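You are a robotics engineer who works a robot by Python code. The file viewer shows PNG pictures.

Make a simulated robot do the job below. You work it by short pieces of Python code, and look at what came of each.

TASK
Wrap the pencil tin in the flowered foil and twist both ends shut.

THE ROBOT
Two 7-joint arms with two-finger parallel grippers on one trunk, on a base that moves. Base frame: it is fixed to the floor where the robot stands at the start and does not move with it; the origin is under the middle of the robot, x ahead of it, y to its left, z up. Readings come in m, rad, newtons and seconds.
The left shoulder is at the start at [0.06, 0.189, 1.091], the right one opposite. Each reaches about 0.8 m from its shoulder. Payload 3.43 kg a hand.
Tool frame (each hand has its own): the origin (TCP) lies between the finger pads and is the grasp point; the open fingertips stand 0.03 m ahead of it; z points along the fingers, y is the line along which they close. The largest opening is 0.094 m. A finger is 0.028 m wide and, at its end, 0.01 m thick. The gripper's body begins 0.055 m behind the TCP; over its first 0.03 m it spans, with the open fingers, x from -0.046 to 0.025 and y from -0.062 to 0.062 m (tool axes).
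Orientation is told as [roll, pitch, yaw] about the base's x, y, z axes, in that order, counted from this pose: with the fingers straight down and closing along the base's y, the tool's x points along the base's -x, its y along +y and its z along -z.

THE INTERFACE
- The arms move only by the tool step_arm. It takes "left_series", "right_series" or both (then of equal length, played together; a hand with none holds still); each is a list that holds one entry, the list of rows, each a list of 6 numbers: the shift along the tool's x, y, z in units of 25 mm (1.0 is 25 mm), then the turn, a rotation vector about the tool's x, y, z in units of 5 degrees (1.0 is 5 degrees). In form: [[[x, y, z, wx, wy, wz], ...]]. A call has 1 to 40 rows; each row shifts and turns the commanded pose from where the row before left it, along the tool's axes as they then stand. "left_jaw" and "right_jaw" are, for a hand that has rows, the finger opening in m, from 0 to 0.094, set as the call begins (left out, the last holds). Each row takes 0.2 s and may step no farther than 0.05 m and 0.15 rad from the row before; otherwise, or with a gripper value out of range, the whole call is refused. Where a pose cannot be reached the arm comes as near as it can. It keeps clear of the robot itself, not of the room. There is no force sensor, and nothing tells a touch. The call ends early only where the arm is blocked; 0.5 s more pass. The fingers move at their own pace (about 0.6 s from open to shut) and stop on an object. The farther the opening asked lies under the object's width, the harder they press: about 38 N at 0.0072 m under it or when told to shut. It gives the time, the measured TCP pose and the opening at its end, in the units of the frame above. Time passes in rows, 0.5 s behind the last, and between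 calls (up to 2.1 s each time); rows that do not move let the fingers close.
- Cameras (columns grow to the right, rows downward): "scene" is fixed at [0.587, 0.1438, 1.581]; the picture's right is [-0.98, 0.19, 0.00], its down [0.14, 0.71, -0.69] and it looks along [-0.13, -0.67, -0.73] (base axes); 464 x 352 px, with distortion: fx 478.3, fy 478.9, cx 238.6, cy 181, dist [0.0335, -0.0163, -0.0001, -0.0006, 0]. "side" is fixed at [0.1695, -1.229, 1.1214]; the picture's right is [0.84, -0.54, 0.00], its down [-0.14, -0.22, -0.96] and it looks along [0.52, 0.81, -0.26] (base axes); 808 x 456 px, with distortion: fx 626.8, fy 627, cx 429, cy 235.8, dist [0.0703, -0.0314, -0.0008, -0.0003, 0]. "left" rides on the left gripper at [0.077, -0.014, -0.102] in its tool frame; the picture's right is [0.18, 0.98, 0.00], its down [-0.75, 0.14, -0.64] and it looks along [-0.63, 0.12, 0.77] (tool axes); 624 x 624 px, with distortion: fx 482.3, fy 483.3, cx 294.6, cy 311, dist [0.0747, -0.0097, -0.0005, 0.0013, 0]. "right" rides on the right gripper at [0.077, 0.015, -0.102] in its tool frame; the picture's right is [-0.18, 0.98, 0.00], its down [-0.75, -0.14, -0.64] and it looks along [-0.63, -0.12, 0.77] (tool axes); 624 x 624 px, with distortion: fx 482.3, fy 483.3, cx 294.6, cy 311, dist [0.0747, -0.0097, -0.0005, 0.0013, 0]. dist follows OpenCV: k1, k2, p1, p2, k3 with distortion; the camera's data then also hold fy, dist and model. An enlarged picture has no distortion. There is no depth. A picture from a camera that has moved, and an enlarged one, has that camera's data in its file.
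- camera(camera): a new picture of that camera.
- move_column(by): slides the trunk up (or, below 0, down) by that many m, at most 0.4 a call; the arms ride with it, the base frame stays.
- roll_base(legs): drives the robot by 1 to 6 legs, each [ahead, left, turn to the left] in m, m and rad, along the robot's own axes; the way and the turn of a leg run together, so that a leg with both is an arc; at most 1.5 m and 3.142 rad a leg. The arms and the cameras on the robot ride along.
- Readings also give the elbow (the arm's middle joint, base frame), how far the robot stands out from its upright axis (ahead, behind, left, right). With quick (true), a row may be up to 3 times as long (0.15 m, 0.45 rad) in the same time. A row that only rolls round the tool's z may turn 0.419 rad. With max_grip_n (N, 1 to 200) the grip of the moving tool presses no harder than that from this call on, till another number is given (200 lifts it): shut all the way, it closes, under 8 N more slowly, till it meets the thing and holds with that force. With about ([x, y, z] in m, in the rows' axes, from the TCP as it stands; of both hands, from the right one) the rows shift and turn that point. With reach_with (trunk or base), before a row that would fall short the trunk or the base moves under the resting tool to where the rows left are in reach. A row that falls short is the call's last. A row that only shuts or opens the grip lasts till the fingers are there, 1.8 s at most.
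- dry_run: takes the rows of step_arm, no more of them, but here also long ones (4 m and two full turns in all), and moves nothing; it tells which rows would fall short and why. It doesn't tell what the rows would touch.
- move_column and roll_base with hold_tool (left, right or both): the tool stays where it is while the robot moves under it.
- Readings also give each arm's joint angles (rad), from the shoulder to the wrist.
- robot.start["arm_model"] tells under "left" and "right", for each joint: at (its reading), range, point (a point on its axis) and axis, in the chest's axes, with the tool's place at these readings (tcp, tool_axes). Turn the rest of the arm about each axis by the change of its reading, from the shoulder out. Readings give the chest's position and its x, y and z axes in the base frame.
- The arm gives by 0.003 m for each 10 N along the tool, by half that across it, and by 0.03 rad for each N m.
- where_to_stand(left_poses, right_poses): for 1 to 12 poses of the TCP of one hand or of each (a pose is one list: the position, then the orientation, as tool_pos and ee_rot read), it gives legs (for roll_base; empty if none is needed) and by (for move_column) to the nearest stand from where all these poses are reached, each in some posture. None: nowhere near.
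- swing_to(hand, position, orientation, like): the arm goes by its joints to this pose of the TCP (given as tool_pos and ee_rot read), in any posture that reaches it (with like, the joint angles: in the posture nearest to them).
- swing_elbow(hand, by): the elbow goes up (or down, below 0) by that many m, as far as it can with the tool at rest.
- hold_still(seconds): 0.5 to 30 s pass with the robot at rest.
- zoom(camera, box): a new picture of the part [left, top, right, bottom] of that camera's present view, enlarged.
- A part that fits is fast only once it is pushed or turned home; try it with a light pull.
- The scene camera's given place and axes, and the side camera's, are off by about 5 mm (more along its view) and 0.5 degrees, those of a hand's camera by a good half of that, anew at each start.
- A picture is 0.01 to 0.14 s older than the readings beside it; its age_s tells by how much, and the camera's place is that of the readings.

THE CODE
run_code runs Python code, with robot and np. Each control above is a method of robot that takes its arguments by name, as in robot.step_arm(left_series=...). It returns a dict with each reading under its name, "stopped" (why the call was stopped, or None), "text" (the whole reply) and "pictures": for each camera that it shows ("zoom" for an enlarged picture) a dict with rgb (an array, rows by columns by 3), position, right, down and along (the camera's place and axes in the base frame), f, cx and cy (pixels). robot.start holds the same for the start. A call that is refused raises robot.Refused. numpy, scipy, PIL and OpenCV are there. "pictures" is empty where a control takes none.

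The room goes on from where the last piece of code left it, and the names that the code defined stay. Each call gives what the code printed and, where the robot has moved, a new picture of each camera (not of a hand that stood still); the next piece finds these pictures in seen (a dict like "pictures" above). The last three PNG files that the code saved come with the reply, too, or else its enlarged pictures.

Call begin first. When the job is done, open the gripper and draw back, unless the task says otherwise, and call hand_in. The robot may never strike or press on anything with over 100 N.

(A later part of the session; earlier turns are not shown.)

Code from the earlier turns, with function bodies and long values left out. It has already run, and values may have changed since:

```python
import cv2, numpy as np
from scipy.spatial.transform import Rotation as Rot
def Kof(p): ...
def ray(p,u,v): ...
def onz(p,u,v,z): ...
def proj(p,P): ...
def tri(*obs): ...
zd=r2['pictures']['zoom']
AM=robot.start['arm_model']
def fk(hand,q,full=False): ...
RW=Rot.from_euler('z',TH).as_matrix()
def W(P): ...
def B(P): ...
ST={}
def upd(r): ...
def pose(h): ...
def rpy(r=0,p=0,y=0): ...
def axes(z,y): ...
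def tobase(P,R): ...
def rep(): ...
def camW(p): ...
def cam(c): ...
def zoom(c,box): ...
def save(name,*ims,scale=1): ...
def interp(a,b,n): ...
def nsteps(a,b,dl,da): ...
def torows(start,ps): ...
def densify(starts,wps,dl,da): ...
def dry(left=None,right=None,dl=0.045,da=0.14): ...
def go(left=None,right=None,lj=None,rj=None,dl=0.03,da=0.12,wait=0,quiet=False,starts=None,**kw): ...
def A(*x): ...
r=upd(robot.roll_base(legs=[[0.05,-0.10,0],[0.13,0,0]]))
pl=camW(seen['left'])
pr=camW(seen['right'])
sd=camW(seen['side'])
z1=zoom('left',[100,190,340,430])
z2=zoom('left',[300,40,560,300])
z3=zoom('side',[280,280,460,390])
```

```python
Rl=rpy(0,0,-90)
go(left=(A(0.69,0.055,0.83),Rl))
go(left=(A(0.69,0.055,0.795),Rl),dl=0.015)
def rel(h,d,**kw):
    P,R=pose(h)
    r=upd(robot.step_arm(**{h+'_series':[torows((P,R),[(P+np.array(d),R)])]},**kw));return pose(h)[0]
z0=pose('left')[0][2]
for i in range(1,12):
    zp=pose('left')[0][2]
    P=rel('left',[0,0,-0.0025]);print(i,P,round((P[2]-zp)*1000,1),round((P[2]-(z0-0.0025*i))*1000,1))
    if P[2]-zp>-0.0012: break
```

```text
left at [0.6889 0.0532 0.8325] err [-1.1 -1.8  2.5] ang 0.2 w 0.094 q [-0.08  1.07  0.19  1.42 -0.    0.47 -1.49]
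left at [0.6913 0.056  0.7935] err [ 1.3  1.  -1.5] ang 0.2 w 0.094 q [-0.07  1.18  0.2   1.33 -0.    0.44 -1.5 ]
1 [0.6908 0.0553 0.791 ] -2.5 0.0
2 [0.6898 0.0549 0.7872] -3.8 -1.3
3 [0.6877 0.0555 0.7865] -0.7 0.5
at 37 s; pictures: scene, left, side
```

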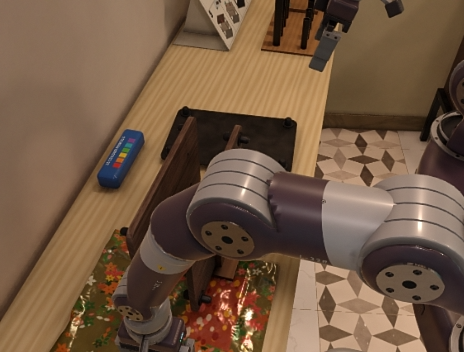

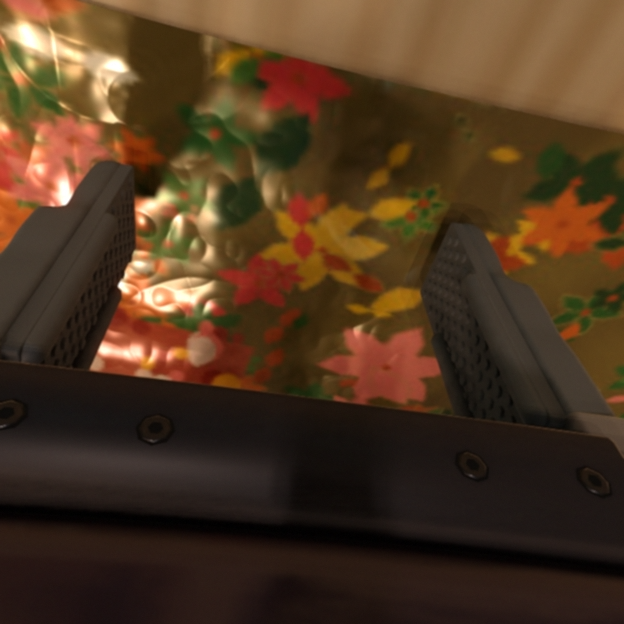

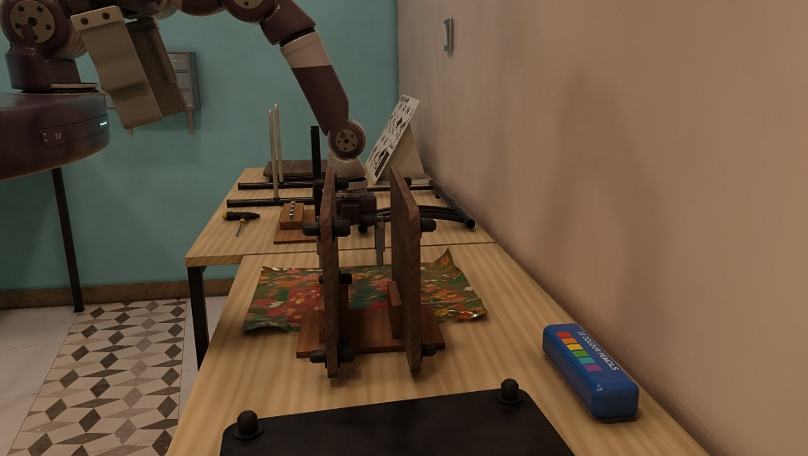

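```python
CMD={'left':(A(0.6895,0.055,0.7865),Rl),'right':pose('right')}
HIST={'left':[],'right':[]}
def resync(h=None):
    for k in ([h] if h else ['left','right']): CMD[k]=pose(k)
def go(left=None,right=None,lj=None,rj=None,dl=0.03,da=0.12,wait=0,quiet=False,**kw):
    wps={h:(w if isinstance(w,list) else [w]) for h,w in(('left',left),('right',right)) if w is not None}
    st={h:CMD[h] for h in wps}
    ps=densify(st,wps,dl,da)
    rows={h:torows(st[h],ps[h])+[[0.]*6]*wait for h in wps}
    n=len(next(iter(rows.values())));bad=False
    for i in range(0,n,40):
        a={h+'_series':[rows[h][i:i+40]] for h in rows}
        if i==0:
            if lj is not None:a['left_jaw']=lj
            if rj is not None:a['right_jaw']=rj
        r=upd(robot.step_arm(**a,**kw))
        for k in r:
            if 'out of reach' in k or 'block' in k: print('!!',k,r[k]);bad=True
        if r['stopped']: print('STOPPED',r['stopped']);bad=True
        if bad:break
    for h in wps:
        CMD[h]=pose(h) if bad else (np.array(wps[h][-1][0],float),wps[h][-1][1])
        P,R=pose(h);e=P-np.array(wps[h][-1][0]);ea=np.degrees(Rot.from_matrix(R@wps[h][-1][1].T).as_rotvec())
        if not quiet or np.linalg.norm(e)>0.005 or np.linalg.norm(ea)>2: print(h,'at',P,'err',(e*1000).round(1),'ang',ea.round(1),'w',ST[h+'_gripper_width'],'q',np.array(ST[h+'_joint angles']).round(2))
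    if bad: raise RuntimeError('move fell short')
    return r
def dry(left=None,right=None):
    wps={h:(w if isinstance(w,list) else [w]) for h,w in(('left',left),('right',right)) if w is not None}
    r=robot.dry_run(**{h+'_series':[torows(CMD[h],wps[h])] for h in wps})
    print(r['text']);return r
def fkW(h):
    P,R=fk(h,ST[h+'_joint angles']);C=np.array(ST['chest axes']).T
    return W(C@P+np.array(ST['chest position'])),RW.T@C@R
for z in np.arange(0.784,0.7705,-0.002):
    go(left=(A(0.6895,0.055,z),Rl));print('   cmd',round(z,4),'fk',fkW('left')[0])
    if pose('left')[0][2]-z>0.0035:break
```

```text
left at [0.6885 0.0533 0.7827] err [-1.  -1.7 -1.3] ang [ 0.1  0.2 -0.1] w 0.094 q [-0.07  1.2   0.2   1.31 -0.    0.43 -1.5 ]
   cmd 0.784 fk [0.6892 0.0554 0.7847]
left at [0.6878 0.0546 0.7821] err [-1.7 -0.4  0.1] ang [ 0.1  0.2 -0.1] w 0.094 q [-0.07  1.21  0.2   1.31 -0.    0.42 -1.5 ]
   cmd 0.782 fk [0.6884 0.0545 0.7825]
left at [0.6885 0.0548 0.7789] err [-1.  -0.2 -1.1] ang [ 0.1  0.2 -0.1] w 0.094 q [-0.07  1.22  0.2   1.31 -0.    0.42 -1.5 ]
   cmd 0.78 fk [0.6882 0.0555 0.78  ]
left at [0.6899 0.0543 0.7767] err [ 0.4 -0.7 -1.3] ang [ 0.1  0.2 -0.1] w 0.094 q [-0.07  1.22  0.2   1.3  -0.    0.42 -1.5 ]
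   cmd 0.778 fk [0.6887 0.0554 0.7782]
left at [0.6895 0.0543 0.7749] err [-0.  -0.7 -1.1] ang [ 0.1  0.2 -0.1] w 0.094 q [-0.07  1.23  0.2   1.3  -0.    0.42 -1.5 ]
   cmd 0.776 fk [0.6886 0.0554 0.7763]
left at [0.6885 0.0545 0.7726] err [-1.  -0.5 -1.4] ang [ 0.1  0.2 -0.1] w 0.094 q [-0.07  1.23  0.2   1.29 -0.    0.42 -1.5 ]
   cmd 0.774 fk [0.6883 0.0554 0.7743]
left at [0.687  0.0541 0.7722] err [-2.5 -0.9  0.2] ang [ 0.1  0.2 -0.1] w 0.094 q [-0.07  1.24  0.2   1.29 -0.    0.42 -1.5 ]
   cmd 0.772 fk [0.6884 0.0545 0.7725]
at 43 s; pictures: scene, left, side
```

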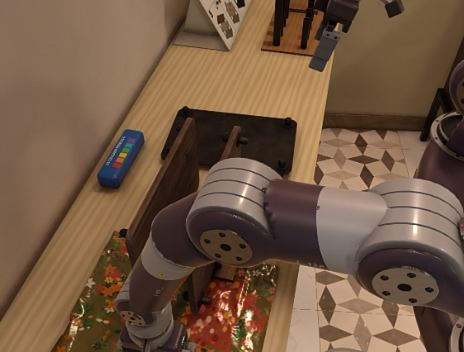

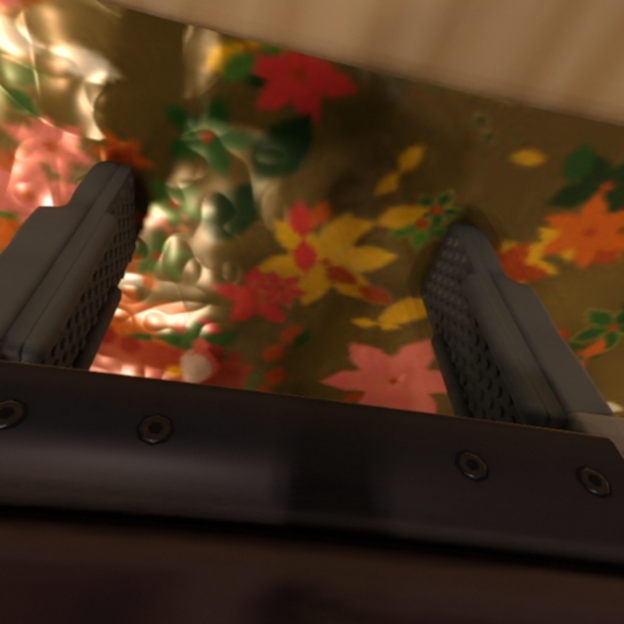

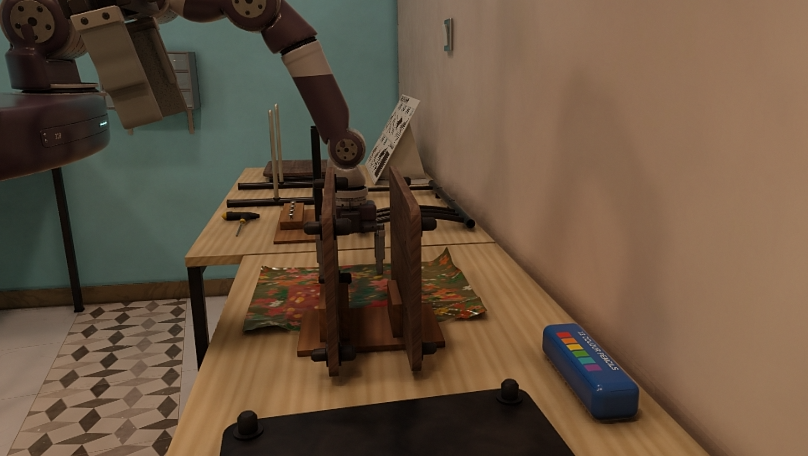

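```python
for z in np.arange(0.770,0.7595,-0.002):
    go(left=(A(0.6895,0.055,z),Rl),quiet=True);f=fkW('left')[0];print('   cmd',round(z,4),'fk',f,pose('left')[0])
    if f[2]-z>0.002:break
```

```text
cmd 0.77 fk [0.6884 0.0544 0.7725] [0.687  0.0543 0.7719]
at 46 s; pictures: scene, side
```

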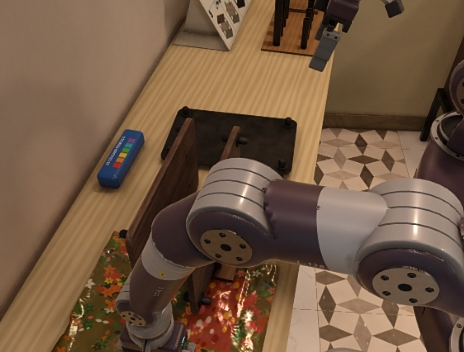

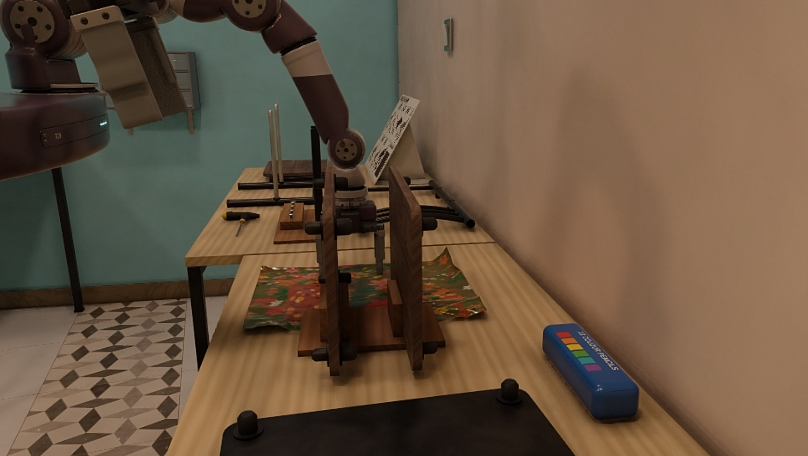

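```python
ZT=0.742
z0=zoom('side',[230,230,510,390])
go(left=[(A(0.6895,0.055,0.768),Rl),(A(0.6895,0.08,0.768),Rl)],dl=0.006);print(fkW('left')[0])
z1=zoom('side',[230,230,510,390]);save('a',z0,z1)
```

```text
left at [0.6903 0.079  0.7708] err [ 0.8 -1.   2.8] ang [-0.1  0.  -0.2] w 0.094 q [-0.01  1.24  0.2   1.28  0.01  0.42 -1.57]
[0.6902 0.0794 0.7718]
at 50 s; pictures: scene, left, side, a.png
```

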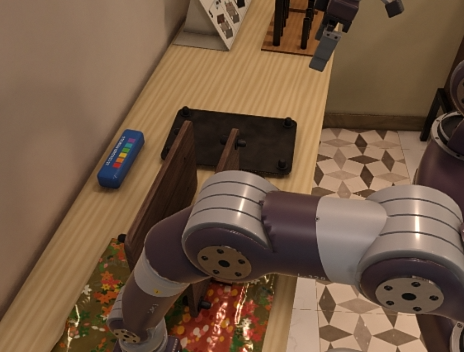

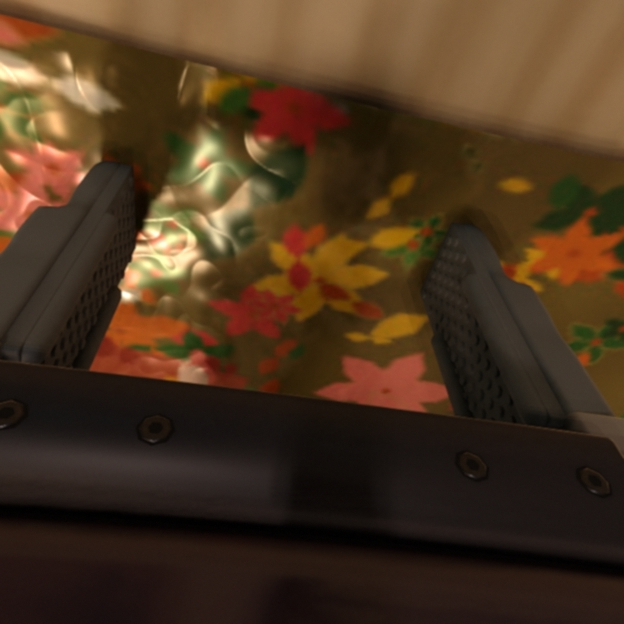

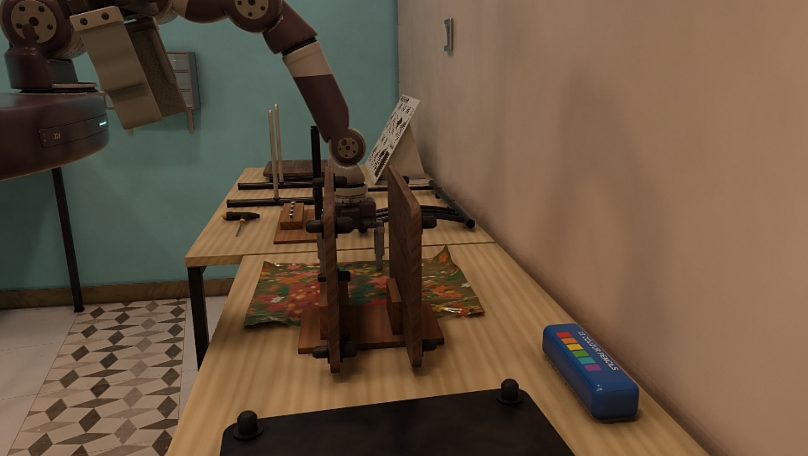

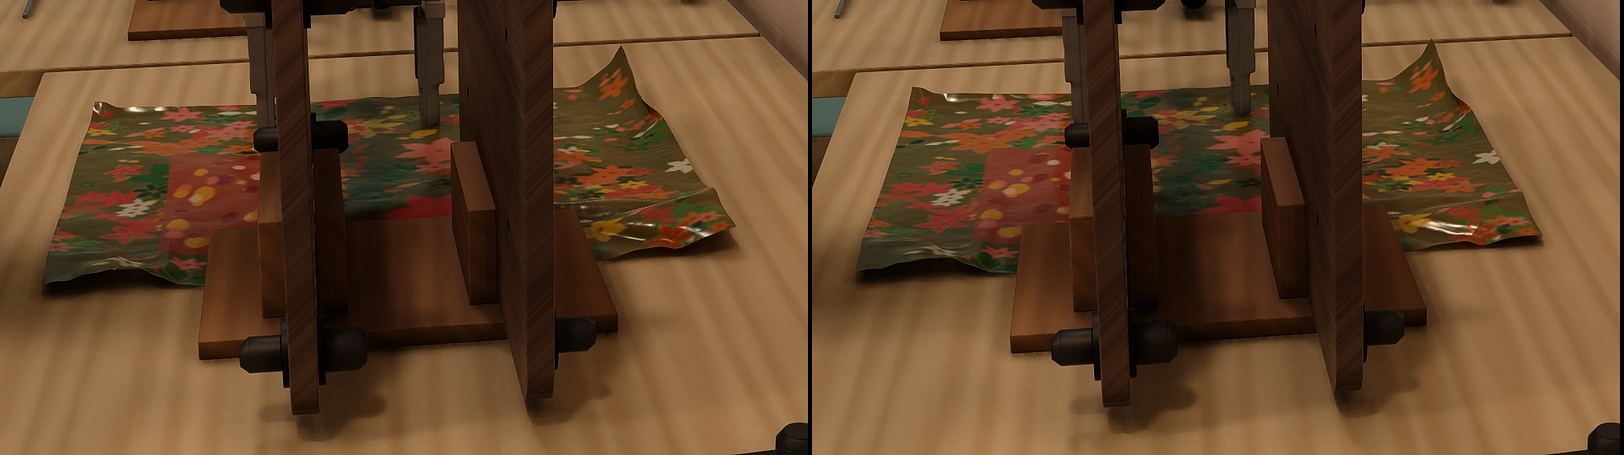

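```python
zdW=camW(zd)
print('start: base bottom corners',onz(zdW,220,360,ZT),onz(zdW,600,331,ZT))
print('now  : base bottom corners',onz(z1,1011-812,353,ZT),onz(z1,1427-812,324,ZT))
print('base top far-left',onz(z1,1023-812,225,ZT+0.011),'foil corner A',onz(z1,856-812,272,ZT+0.005), 'foil edge at base',onz(z1,1015-812,276,ZT+0.001))
print('start A',onz(zdW,76,292,ZT+0.005),'start base far-left',onz(zdW,228,240,ZT+0.011))
print('front block near-bottom',onz(z1,1073-812,311,ZT+0.011),onz(z1,1091-812,311,ZT+0.011))
o,d=ray(z1,1071-812,217);Pn=onz(z1,1073-812,311,ZT+0.011);t=(Pn[1]-o[1])/d[1];print('block top',o+d*t)
zt_=(o+d*t)[2];print('block far top',onz(z1,1072-812,148,zt_))
dry(right=[(A(0.50,-0.30,1.0),rpy(0,-40,0)),(A(0.53,-0.22,0.84),rpy(0,-55,0)),(A(0.60,-0.22,0.795),rpy(0,-55,0))])
```

```text
start: base bottom corners [ 0.5908 -0.2902  0.742 ] [ 0.793  -0.2896  0.742 ]
now  : base bottom corners [ 0.5909 -0.2655  0.742 ] [ 0.7927 -0.267   0.742 ]
base top far-left [ 0.594  -0.1288  0.753 ] foil corner A [ 0.5089 -0.1655  0.747 ] foil edge at base [ 0.5904 -0.1753  0.743 ]
start A [ 0.5085 -0.2009  0.747 ] start base far-left [ 0.592  -0.1521  0.753 ]
front block near-bottom [ 0.6206 -0.2467  0.753 ] [ 0.6293 -0.2482  0.753 ]
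block top [ 0.6219 -0.2467  0.8019]
block far top [ 0.6226 -0.146   0.8019]
right hand would fall short: row 1, 2, 3 (row 1: joint 2, 7 at its end (1 is at the shoulder); short by 0.031 m and 0.07 rad; another posture of the arm reaches the last pose; with reach_with the robot looks for a place from which the rows are in reach)
at 52 s; pictures: scene, side
```

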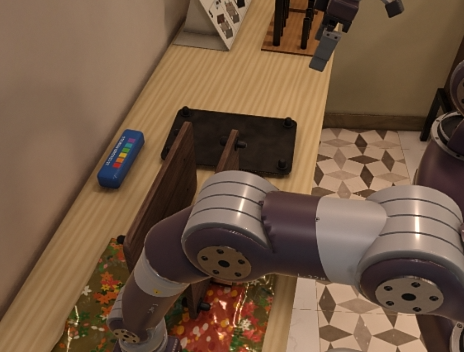

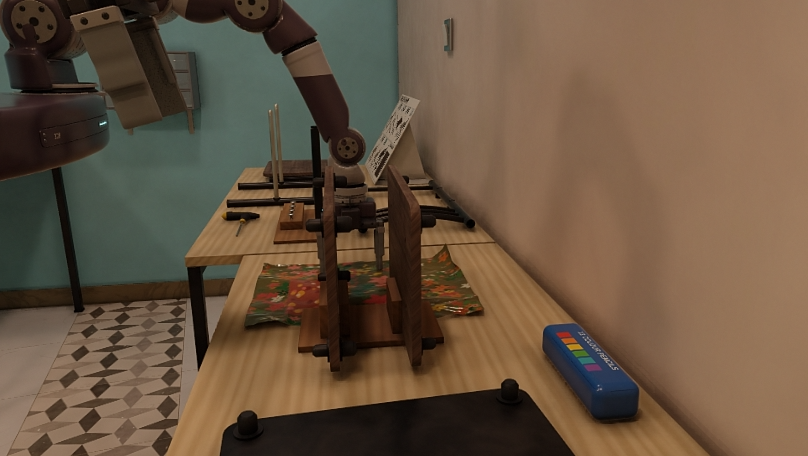

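```python
wp=[(A(0.52,-0.36,0.98),rpy(0,-15,0)),(A(0.535,-0.20,0.87),rpy(0,-30,0)),(A(0.555,-0.125,0.835),rpy(0,-48,0))]
d=dry(right=wp+[(A(0.597,-0.13,0.804),rpy(0,-48,0))])
if 'every row' in d['text']: go(right=wp,rj=0.0)
```

```text
right hand would fall short: row 2, 3, 4 (row 2: joint 2 at its end (1 is at the shoulder); short by 0.142 m and 0.209 rad; another posture of the arm reaches the last pose; with reach_with the robot looks for a place from which the rows are in reach)
at 54 s; pictures: scene, side
```

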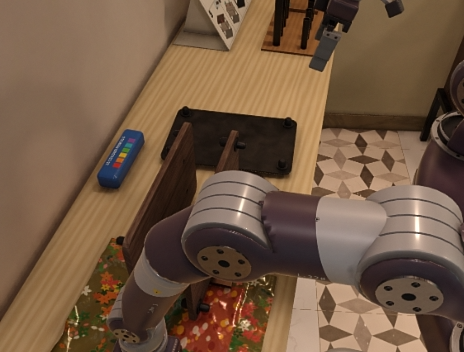

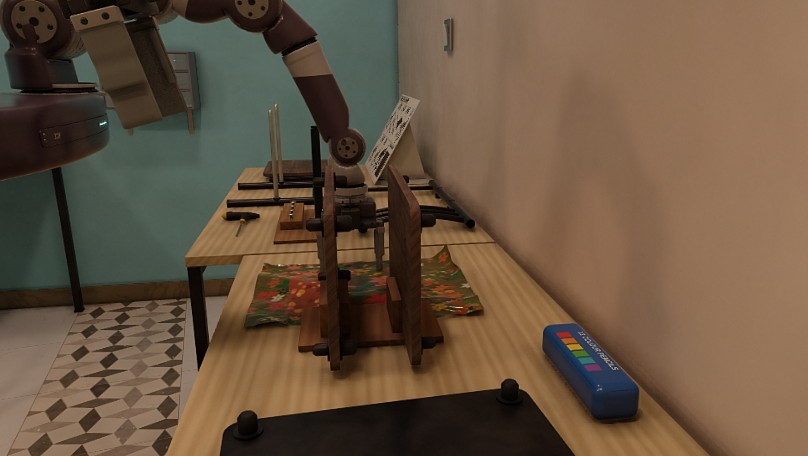

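```python
from scipy.optimize import least_squares
def chest(base=None,cz=None):
    if base is None:
        C=RW.T@np.array(ST['chest axes']).T;p=W(ST['chest position']).copy()
    else:
        C=Rot.from_euler('z',base[2]).as_matrix();p=A(base[0],base[1],ST['chest position'][2])
    if cz is not None:p[2]=cz
    return p,C
def ik(h,P,R,q0,ch=None,reg=0.01,margin=0.03):
    p,C=ch or chest();Pc=C.T@(P-p);Rc=C.T@R
    lo,hi=np.array(AM[h]['range']).T;lo=lo+margin;hi=hi-margin
    q=np.clip(np.array(q0,float),lo,hi)
    for it in range(60):
        Pt,Rt,pts,axs=fk(h,q,True)
        e=np.r_[Pc-Pt,0.25*Rot.from_matrix(Rc@Rt.T).as_rotvec()]
        if np.linalg.norm(e)<2e-4:break
        J=np.r_[np.cross(axs,Pt-pts).T,0.25*axs.T]
        free=np.ones(7,bool)
        for _ in range(4):
            Jf=J*free;dq=Jf.T@np.linalg.solve(Jf@Jf.T+reg**2*np.eye(6),e)
            blk=((q<=lo+1e-6)&(dq<0))|((q>=hi-1e-6)&(dq>0))
            if not blk.any():break
            free&=~blk
        dq*=min(1,0.3/max(1e-9,abs(dq).max()));q=np.clip(q+dq,lo,hi)
    return q,float(np.linalg.norm(e))
def simpath(h,wps,q0=None,start=None,ch=None,verbose=True):
    q=np.array(ST[h+'_joint angles']) if q0 is None else np.array(q0);cur=start or CMD[h];worst=0
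    for w in wps:
        em=0
        for P,R in interp(cur,w,nsteps(cur,w,0.03,0.15)):
            q,e=ik(h,P,R,q,ch);em=max(em,e)
        cur=w;worst=max(worst,em)
        if verbose: print(' ',np.round(w[0],3),'q',q.round(2),'err',round(em,4))
    return q,worst
simpath('right',wp+[(A(0.597,-0.13,0.804),rpy(0,-48,0))])
print(ST['right_joint angles'],CMD['right'])
```

```text
[ 0.52 -0.36  0.98] q [ 0.29 -0.06  0.81  2.07  0.82  0.1  -1.1 ] err 0.0001
  [ 0.535 -0.2    0.87 ] q [-0.21 -0.28  1.63  1.53  2.83  0.19 -2.65] err 0.0505
  [ 0.555 -0.125  0.835] q [-0.3  -0.28  1.63  1.54  2.83  0.4  -2.64] err 0.1288
  [ 0.597 -0.13   0.804] q [-0.24  0.39  1.63  0.95  2.83  0.58 -2.72] err 0.1388
[0.731, -0.024, 0.302, 2.124, 0.33, 0.565, -0.998] (array([ 0.4994, -0.4797,  1.1006]), array([[-0.9653, -0.0032,  0.261 ],
       [-0.0039,  1.    , -0.002 ],
       [-0.2609, -0.0029, -0.9653]]))
at 54 s; pictures: none, as the robot has not moved
```

```python
def fkq(h,q,ch=None):
    p,C=ch or chest();P,R,pts,_=fk(h,q,True);return C@P+p,C@R,pts@C.T+p
def swingcheck(h,q1,q0=None,n=6):
    q0=np.array(ST[h+'_joint angles']) if q0 is None else q0
    for s in np.linspace(0,1,n+1):
        P,R,pts=fkq(h,q0+(q1-q0)*s);print('  tip',(P+0.03*R[:,2]).round(3),'cam',(P+R@A(0.1,0,-0.1)).round(3),'wrist',pts[5].round(3),'elbow',pts[3].round(3))
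def swing(h,P,R,like=None):
    p,o=tobase(P,R);kw={} if like is None else {'like':[float(x) for x in like]}
    r=upd(robot.swing_to(hand=h,position=p,orientation=o,**kw));CMD[h]=(np.array(P,float),R)
    Pm,Rm=pose(h);print(h,'swung; err',((Pm-P)*1000).round(1),round(np.degrees(Rot.from_matrix(Rm@R.T).magnitude()),1),'q',np.array(ST[h+'_joint angles']).round(2),r['stopped'])
    if r['stopped']: CMD[h]=pose(h);raise RuntimeError(r['text'])
pre=(A(0.53,-0.15,0.87),rpy(0,-45,15))
q1,e=ik('right',*pre,[-0.5,0.5,0.5,2.0,-0.5,-0.6,0.5]);print(q1,e)
swingcheck('right',q1)
simpath('right',[(A(0.555,-0.125,0.835),rpy(0,-48,0)),(A(0.597,-0.13,0.804),rpy(0,-48,0))],q0=q1,start=pre)
print(fkq('left',ST['left_joint angles'])[2])
```

```text
[-0.5912  0.6113  0.8866  2.017   0.2539 -1.1432  0.1296] 0.00013976575185120562
  tip [ 0.506 -0.479  1.071] cam [ 0.376 -0.479  1.17 ] wrist [ 0.445 -0.479  1.298] elbow [ 0.29  -0.34   1.474]
  tip [ 0.556 -0.447  1.019] cam [ 0.422 -0.44   1.115] wrist [ 0.488 -0.432  1.244] elbow [ 0.338 -0.348  1.455]
  tip [ 0.592 -0.398  0.971] cam [ 0.453 -0.389  1.057] wrist [ 0.511 -0.373  1.19 ] elbow [ 0.386 -0.336  1.43 ]
  tip [ 0.612 -0.337  0.928] cam [ 0.465 -0.331  1.002] wrist [ 0.51  -0.31   1.138] elbow [ 0.426 -0.304  1.398]
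  tip [ 0.612 -0.27   0.893] cam [ 0.458 -0.274  0.95 ] wrist [ 0.486 -0.253  1.091] elbow [ 0.452 -0.258  1.361]
  tip [ 0.591 -0.203  0.866] cam [ 0.433 -0.224  0.905] wrist [ 0.443 -0.21   1.049] elbow [ 0.459 -0.204  1.321]
  tip [ 0.55  -0.145  0.849] cam [ 0.393 -0.187  0.87 ] wrist [ 0.39  -0.187  1.015] elbow [ 0.445 -0.151  1.28 ]
  [ 0.555 -0.125  0.835] q [-0.78  0.8   0.81  1.79  0.66 -1.03  0.21] err 0.0
  [ 0.597 -0.13   0.804] q [-0.66  0.93  0.77  1.63  0.57 -0.99  0.14] err 0.0
[[0.236  0.0867 1.0726]
 [0.236  0.0867 1.1726]
 [0.3862 0.0846 1.224 ]
 [0.5481 0.0822 1.2099]
 [0.6149 0.0813 1.1448]
 [0.6895 0.0802 0.9768]
 [0.6897 0.0799 0.9068]]
at 54 s; pictures: none, as the robot has not moved
```

```python
mid=(A(0.54,-0.33,1.02),rpy(0,-60,0))
q1,e=ik('right',*mid,[0.2,0.3,0.5,2.1,0,-0.8,-0.2]);print(q1,e)
swingcheck('right',q1)
wp=[(A(0.53,-0.25,0.92),rpy(0,-52,5)),(A(0.555,-0.125,0.835),rpy(0,-48,0))]
q2,worst=simpath('right',wp,q0=q1,start=mid)
if e<0.001 and worst<0.002:
    swing('right',*mid,like=q1)
    go(right=wp,rj=0.0)
```

```text
[ 0.2989  0.1525  0.808   2.4619 -0.2669 -1.317  -0.0843] 0.00015828499903021193
  tip [ 0.506 -0.479  1.071] cam [ 0.376 -0.479  1.17 ] wrist [ 0.445 -0.479  1.298] elbow [ 0.29  -0.34   1.474]
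  tip [ 0.515 -0.491  1.033] cam [ 0.382 -0.471  1.127] wrist [ 0.448 -0.455  1.256] elbow [ 0.31  -0.348  1.465]
  tip [ 0.53  -0.489  1.007] cam [ 0.389 -0.458  1.086] wrist [ 0.444 -0.429  1.218] elbow [ 0.33  -0.353  1.453]
  tip [ 0.547 -0.47   0.991] cam [ 0.397 -0.44   1.049] wrist [ 0.432 -0.402  1.185] elbow [ 0.349 -0.355  1.44 ]
  tip [ 0.563 -0.435  0.985] cam [ 0.404 -0.413  1.018] wrist [ 0.414 -0.376  1.157] elbow [ 0.368 -0.354  1.425]
  tip [ 0.57  -0.386  0.989] cam [ 0.407 -0.376  0.995] wrist [ 0.39  -0.351  1.137] elbow [ 0.386 -0.35   1.409]
  tip [ 0.566 -0.33   1.005] cam [ 0.403 -0.33   0.983] wrist [ 0.362 -0.33   1.123] elbow [ 0.402 -0.342  1.392]
  [ 0.53 -0.25  0.92] q [-0.2   0.45  0.99  2.19  0.09 -1.39  0.05] err 0.0
  [ 0.555 -0.125  0.835] q [-0.78  0.79  0.83  1.78  0.66 -1.03  0.21] err 0.0
right swung; err [ 0.3  0.3 -0.6] 0.3 q [ 0.3   0.08  0.9   2.41 -0.26 -1.28 -0.08] None
!! right hand out of reach, approached as far as the arm can row 2 (row 2: the arm would meet the robot's body; short by 0.012 m and 0.017 rad)
right at [ 0.5346 -0.304   0.9902] err [ -20.4 -179.   155.2] ang [ 0.  -9.2  1.7] w 0.0 q [ 0.13  0.16  0.98  2.34 -0.14 -1.34 -0.06]
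Traceback (most recent call last):
  File "code20", line 9, in <module>
    go(right=wp,rj=0.0)
    ~~^^^^^^^^^^^^^^^^^
  File "code13", line 26, in go
    if bad: raise RuntimeError('move fell short')
            ^^^^^^^^^^^^^^^^^^^^^^^^^^^^^^^^^^^^^
RuntimeError: move fell short
at 60 s; pictures: scene, right, side
```

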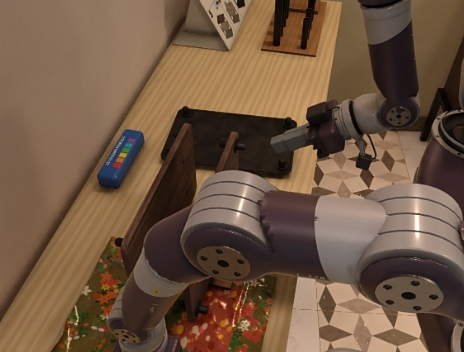

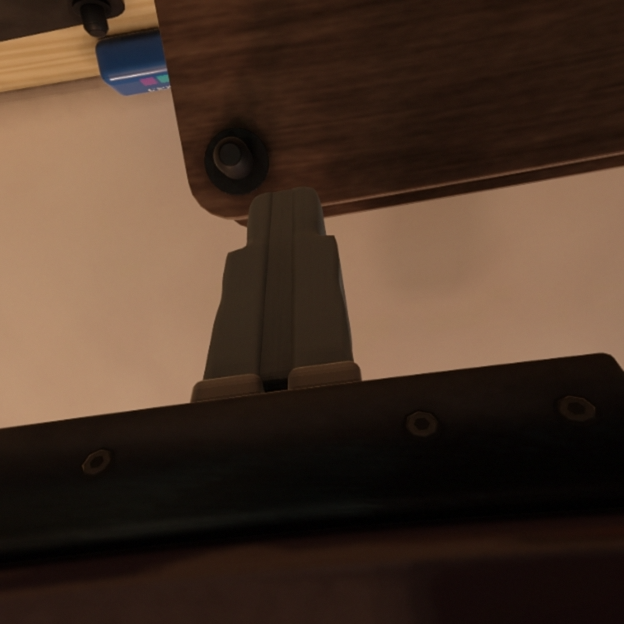

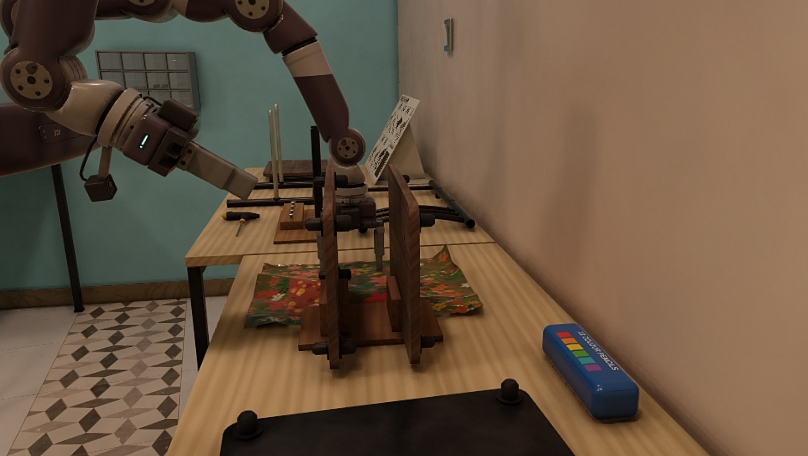

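```python
Rr=rpy(0,-38,0)
wp=[(A(0.555,-0.29,0.98),rpy(0,-40,0)),(A(0.56,-0.22,0.90),Rr),(A(0.575,-0.115,0.83),Rr)]
d=dry(right=wp+[(A(0.601,-0.125,0.808),Rr)])
if 'every row' in d['text']: go(right=wp,rj=0.0)
```

```text
every row is in reach
right at [ 0.579  -0.115   0.8297] err [ 4.  -0.  -0.3] ang [ 0.  -0.1 -0. ] w 0.0 q [-0.69  0.78  0.73  1.74  0.61 -0.76  0.1 ]
at 66 s; pictures: scene, right, side
```

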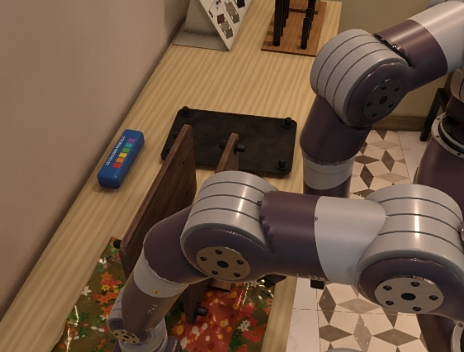

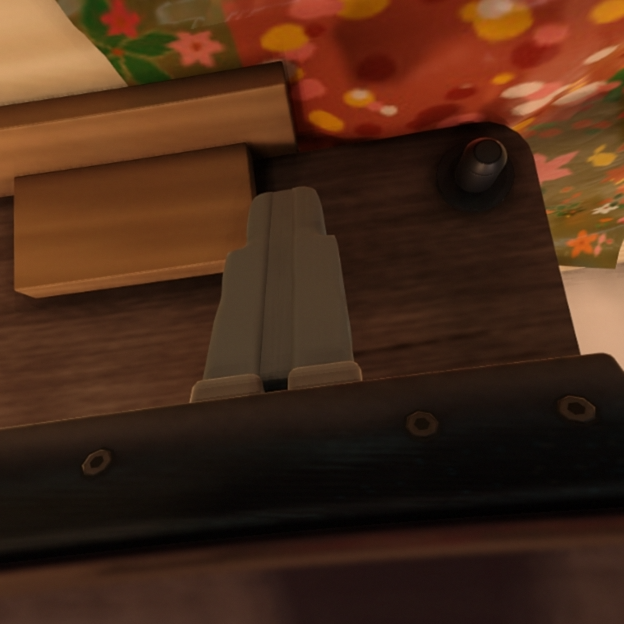

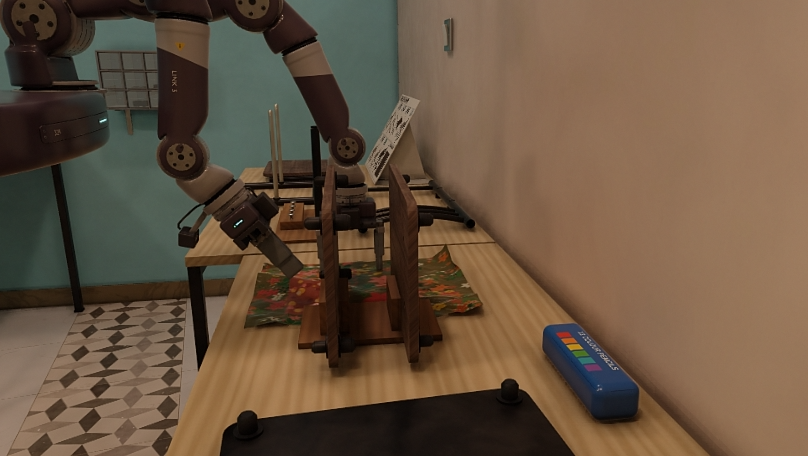

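```python
pr=camW(seen['right']);sd=camW(seen['side'])
b=onz(pr,246,144,ZT+0.011);print('block corner',b,'other',onz(pr,14,177,ZT+0.011),'panel foot',onz(pr,297,152,ZT+0.011),'base corner',onz(pr,283,62,ZT),'foil edge',onz(pr,125,82,ZT))
CMD['right']=((fkW('right')[0]+pose('right')[0])/2,Rr);print(CMD['right'][0],fkW('right')[0])
tipfront=A(0,0,0)+Rr@A(-0.014,0,0.03);print(tipfront)
```

```text
block corner [ 0.6285 -0.1345  0.753 ] other [ 0.6236 -0.23    0.753 ] panel foot [ 0.6412 -0.1156  0.753 ] base corner [ 0.6021 -0.1137  0.742 ] foil edge [ 0.5968 -0.1683  0.742 ]
[ 0.5788 -0.1147  0.8303] [ 0.5786 -0.1143  0.8309]
[ 0.0295  0.     -0.015 ]
at 66 s; pictures: none, as the robot has not moved
```

```python
go(right=[(A(0.606,-0.112,0.803),Rr)],dl=0.012)
go(right=[(A(0.606,-0.126,0.803),Rr)],dl=0.005)
p0=cam('right')
go(left=[(A(0.6895,0.08,0.766),Rl),(A(0.6895,0.11,0.766),Rl)],dl=0.006);print(fkW('left')[0])
p1=cam('right')
z1=zoom('side',[230,230,510,390]);save('a',p0,p1);save('b',z1)
```

```text
right at [ 0.6074 -0.1143  0.8022] err [ 1.4 -2.3 -0.8] ang [ 0.  -0.1 -0. ] w 0.0 q [-0.63  0.91  0.69  1.6   0.59 -0.72  0.05]
right at [ 0.6063 -0.129   0.8023] err [ 0.3 -3.  -0.7] ang [ 0.1 -0.1  0.1] w 0.0 q [-0.59  0.89  0.72  1.62  0.53 -0.74  0.07]
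left at [0.6903 0.1077 0.771 ] err [ 0.8 -2.3  5. ] ang [-0.2  0.  -0.1] w 0.094 q [ 0.05  1.25  0.2   1.26  0.01  0.42 -1.63]
[0.6897 0.1093 0.7719]
at 72 s; pictures: scene, right, left, side, a.png, b.png
```

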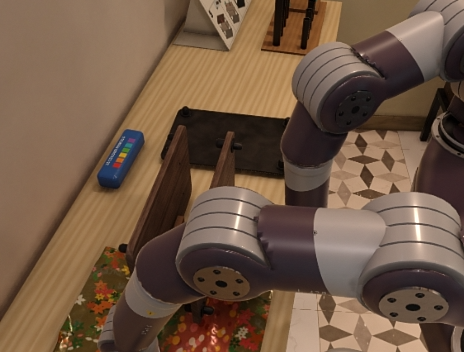

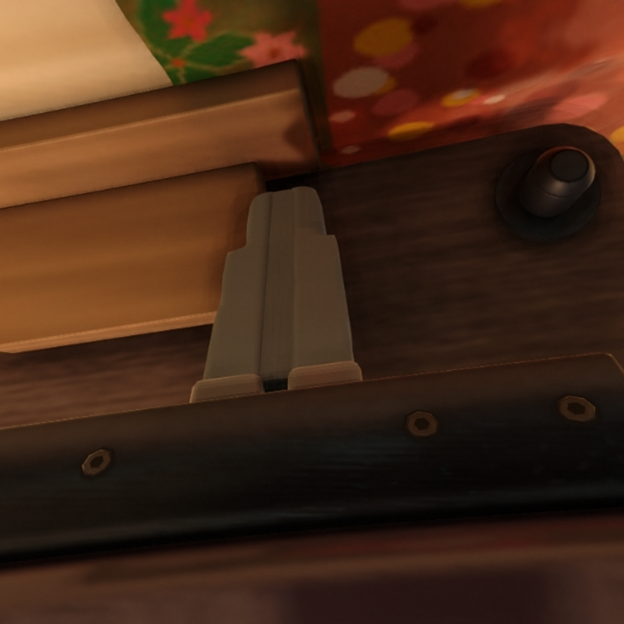

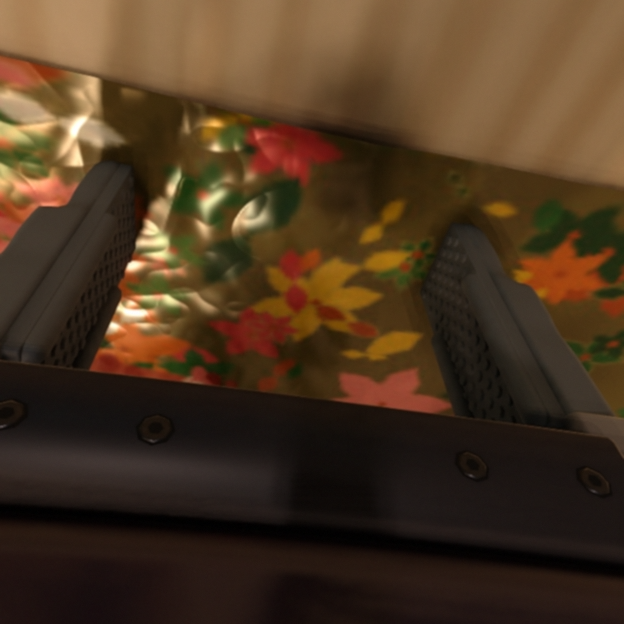

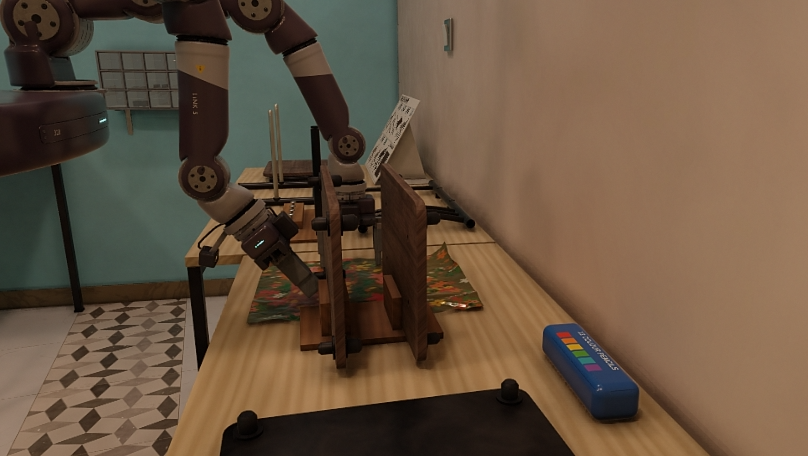

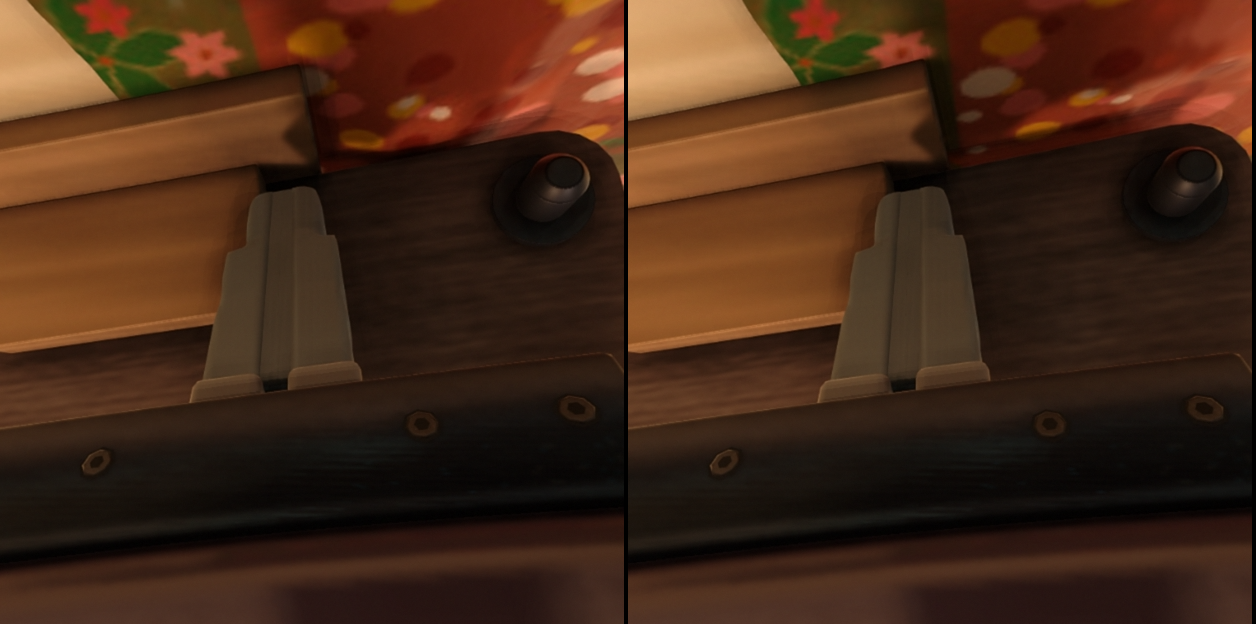

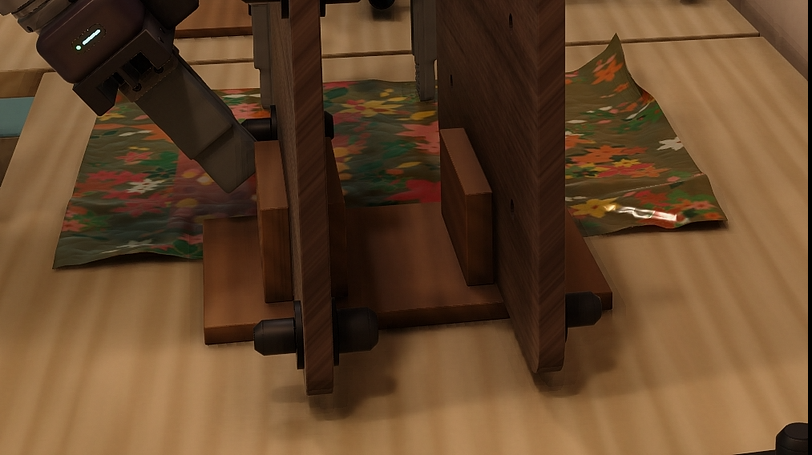

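```python
go(left=[(A(0.6895,0.11,0.785),Rl),(A(0.70,0.055,0.785),Rl),(A(0.70,0.055,0.776),Rl)],dl=0.02,quiet=True)
go(left=[(A(0.70,0.055,0.766),Rl),(A(0.70,0.105,0.766),Rl)],dl=0.006);print(fkW('left')[0])
z1=zoom('side',[230,230,510,390]);save('b',z1);p1=cam('right');save('a',p1)
```

```text
left at [0.7015 0.1046 0.771 ] err [ 1.5 -0.4  5. ] ang [-0.2  0.  -0.1] w 0.094 q [ 0.04  1.28  0.19  1.21  0.01  0.46 -1.62]
[0.7018 0.1043 0.7719]
at 79 s; pictures: scene, left, side, b.png, a.png
```

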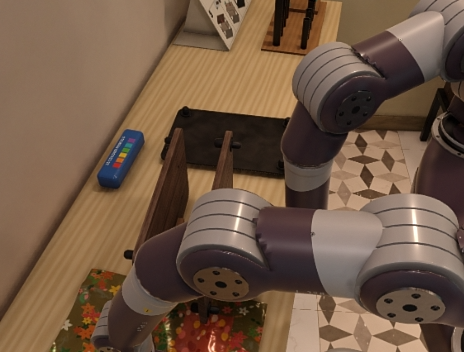

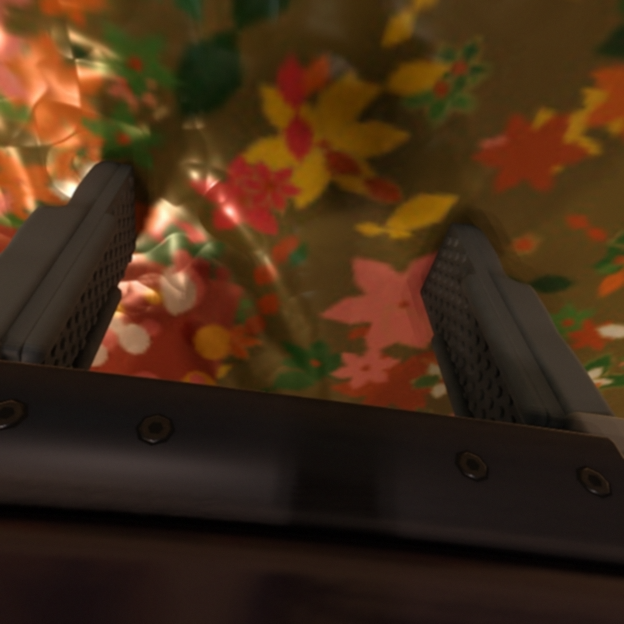

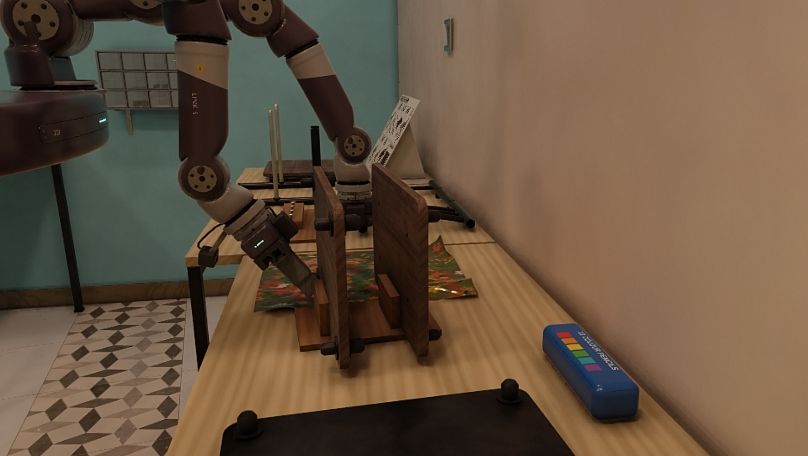

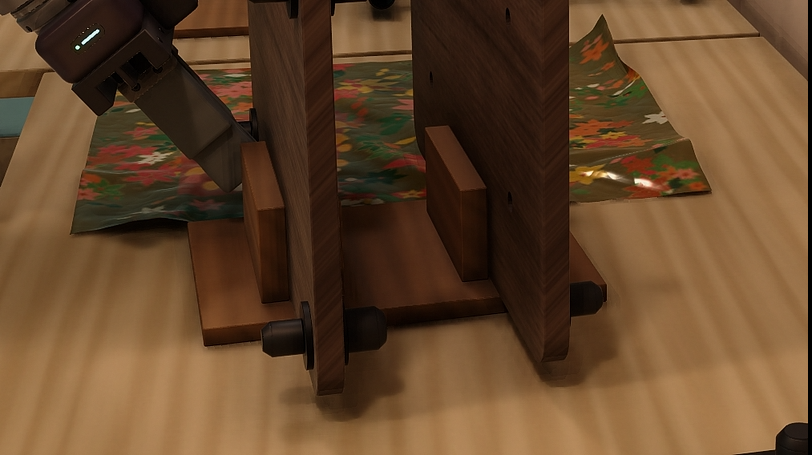

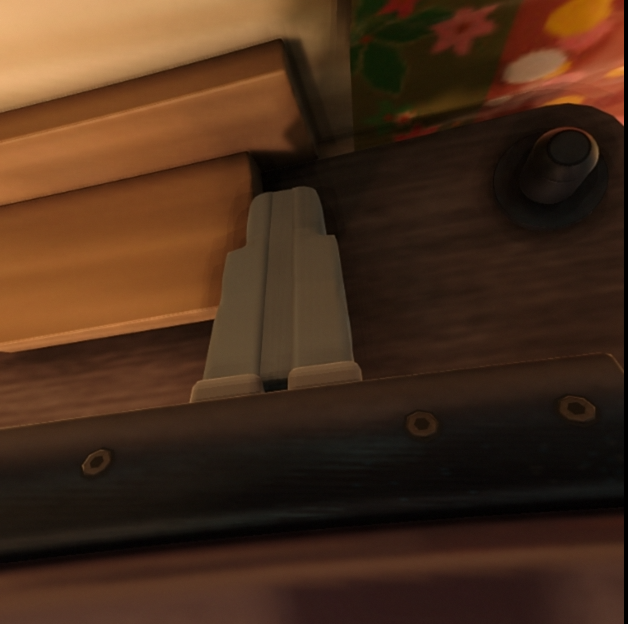

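```python
def rackpos(z,a,b):
    p,q=onz(z,*a,ZT),onz(z,*b,ZT);d=q-p;ang=np.arctan2(d[1],d[0]);c=(p+q)/2+0.069*A(-np.sin(ang),np.cos(ang),0)
    print('rack centre',c,'shift',(c-A(0.692,-0.221,ZT)).round(3),'angle',round(np.degrees(ang),1))
rackpos(z1,(204,346),(607,298))
go(left=[(A(0.70,0.14,0.767),Rl)],dl=0.006)
z1=zoom('side',[230,230,510,390]);save('b',z1)
```

```text
rack centre [ 0.6862 -0.1784  0.742 ] shift [-0.006  0.043  0.   ] angle 6.3
left at [0.7007 0.1406 0.7719] err [0.7 0.6 4.9] ang [-0.1  0.  -0.2] w 0.094 q [ 0.12  1.28  0.19  1.2   0.    0.47 -1.7 ]
at 81 s; pictures: scene, left, side, b.png
```

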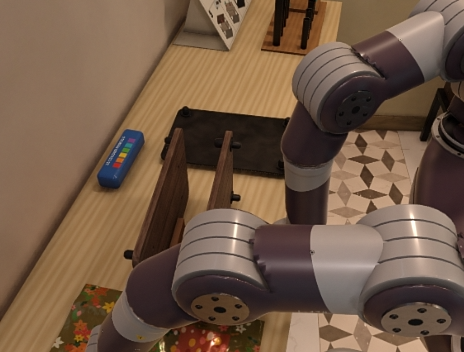

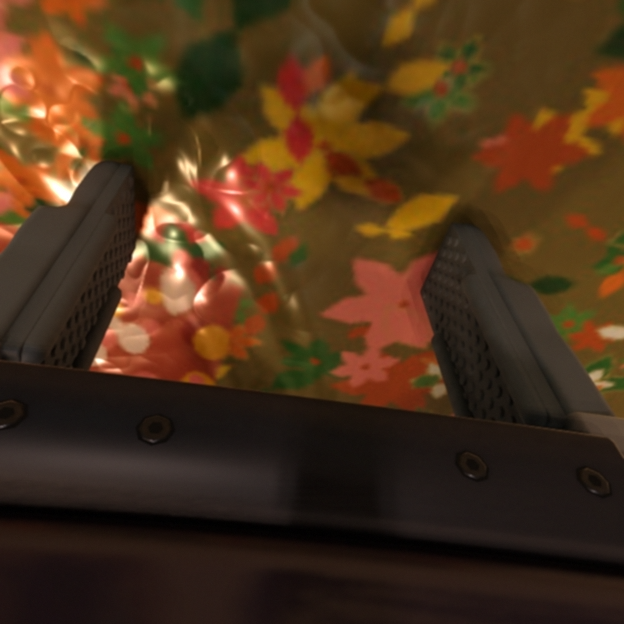

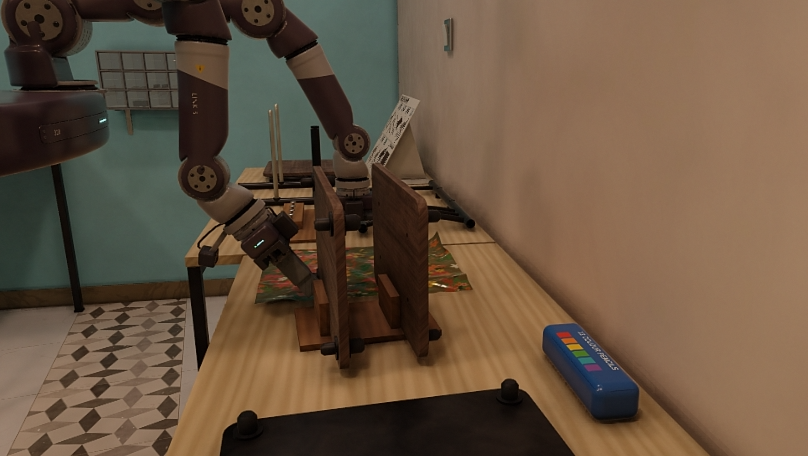

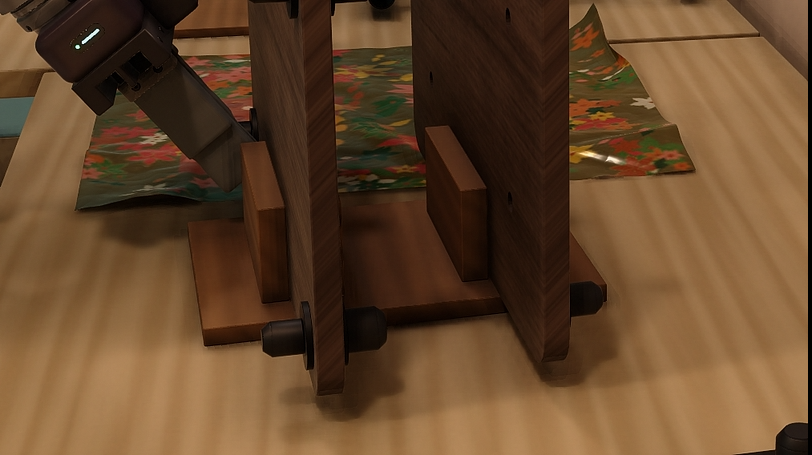

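```python
def Rz(a): return Rot.from_euler('z',a,degrees=True).as_matrix()
def Rx(a): return Rot.from_euler('x',a,degrees=True).as_matrix()
def Ry(a): return Rot.from_euler('y',a,degrees=True).as_matrix()
Rp=Rz(6.3)@Rx(-22)@Rl
print(Rp)
wp=[(A(0.70,0.14,0.80),Rl),(A(0.66,0.12,0.95),Rz(6.3)@Rx(-10)@Rl),(A(0.615,0.03,1.02),Rp)]
d=dry(left=wp+[(A(0.62,-0.075,1.01),Rp),(A(0.624,-0.10,0.95),Rp)])
if 'every row' in d['text']: go(left=wp,lj=0.05)
```

```text
[[-0.1017  0.994   0.0411]
 [ 0.9216  0.1097 -0.3723]
 [-0.3746 -0.     -0.9272]]
every row is in reach
left at [0.6127 0.0302 1.0194] err [-2.3  0.2 -0.6] ang [ 0.3 -0.1  0.2] w 0.0499 q [ 0.05  0.41  0.3   1.87  0.66  0.65 -2.06]
at 85 s; pictures: scene, left, side
```

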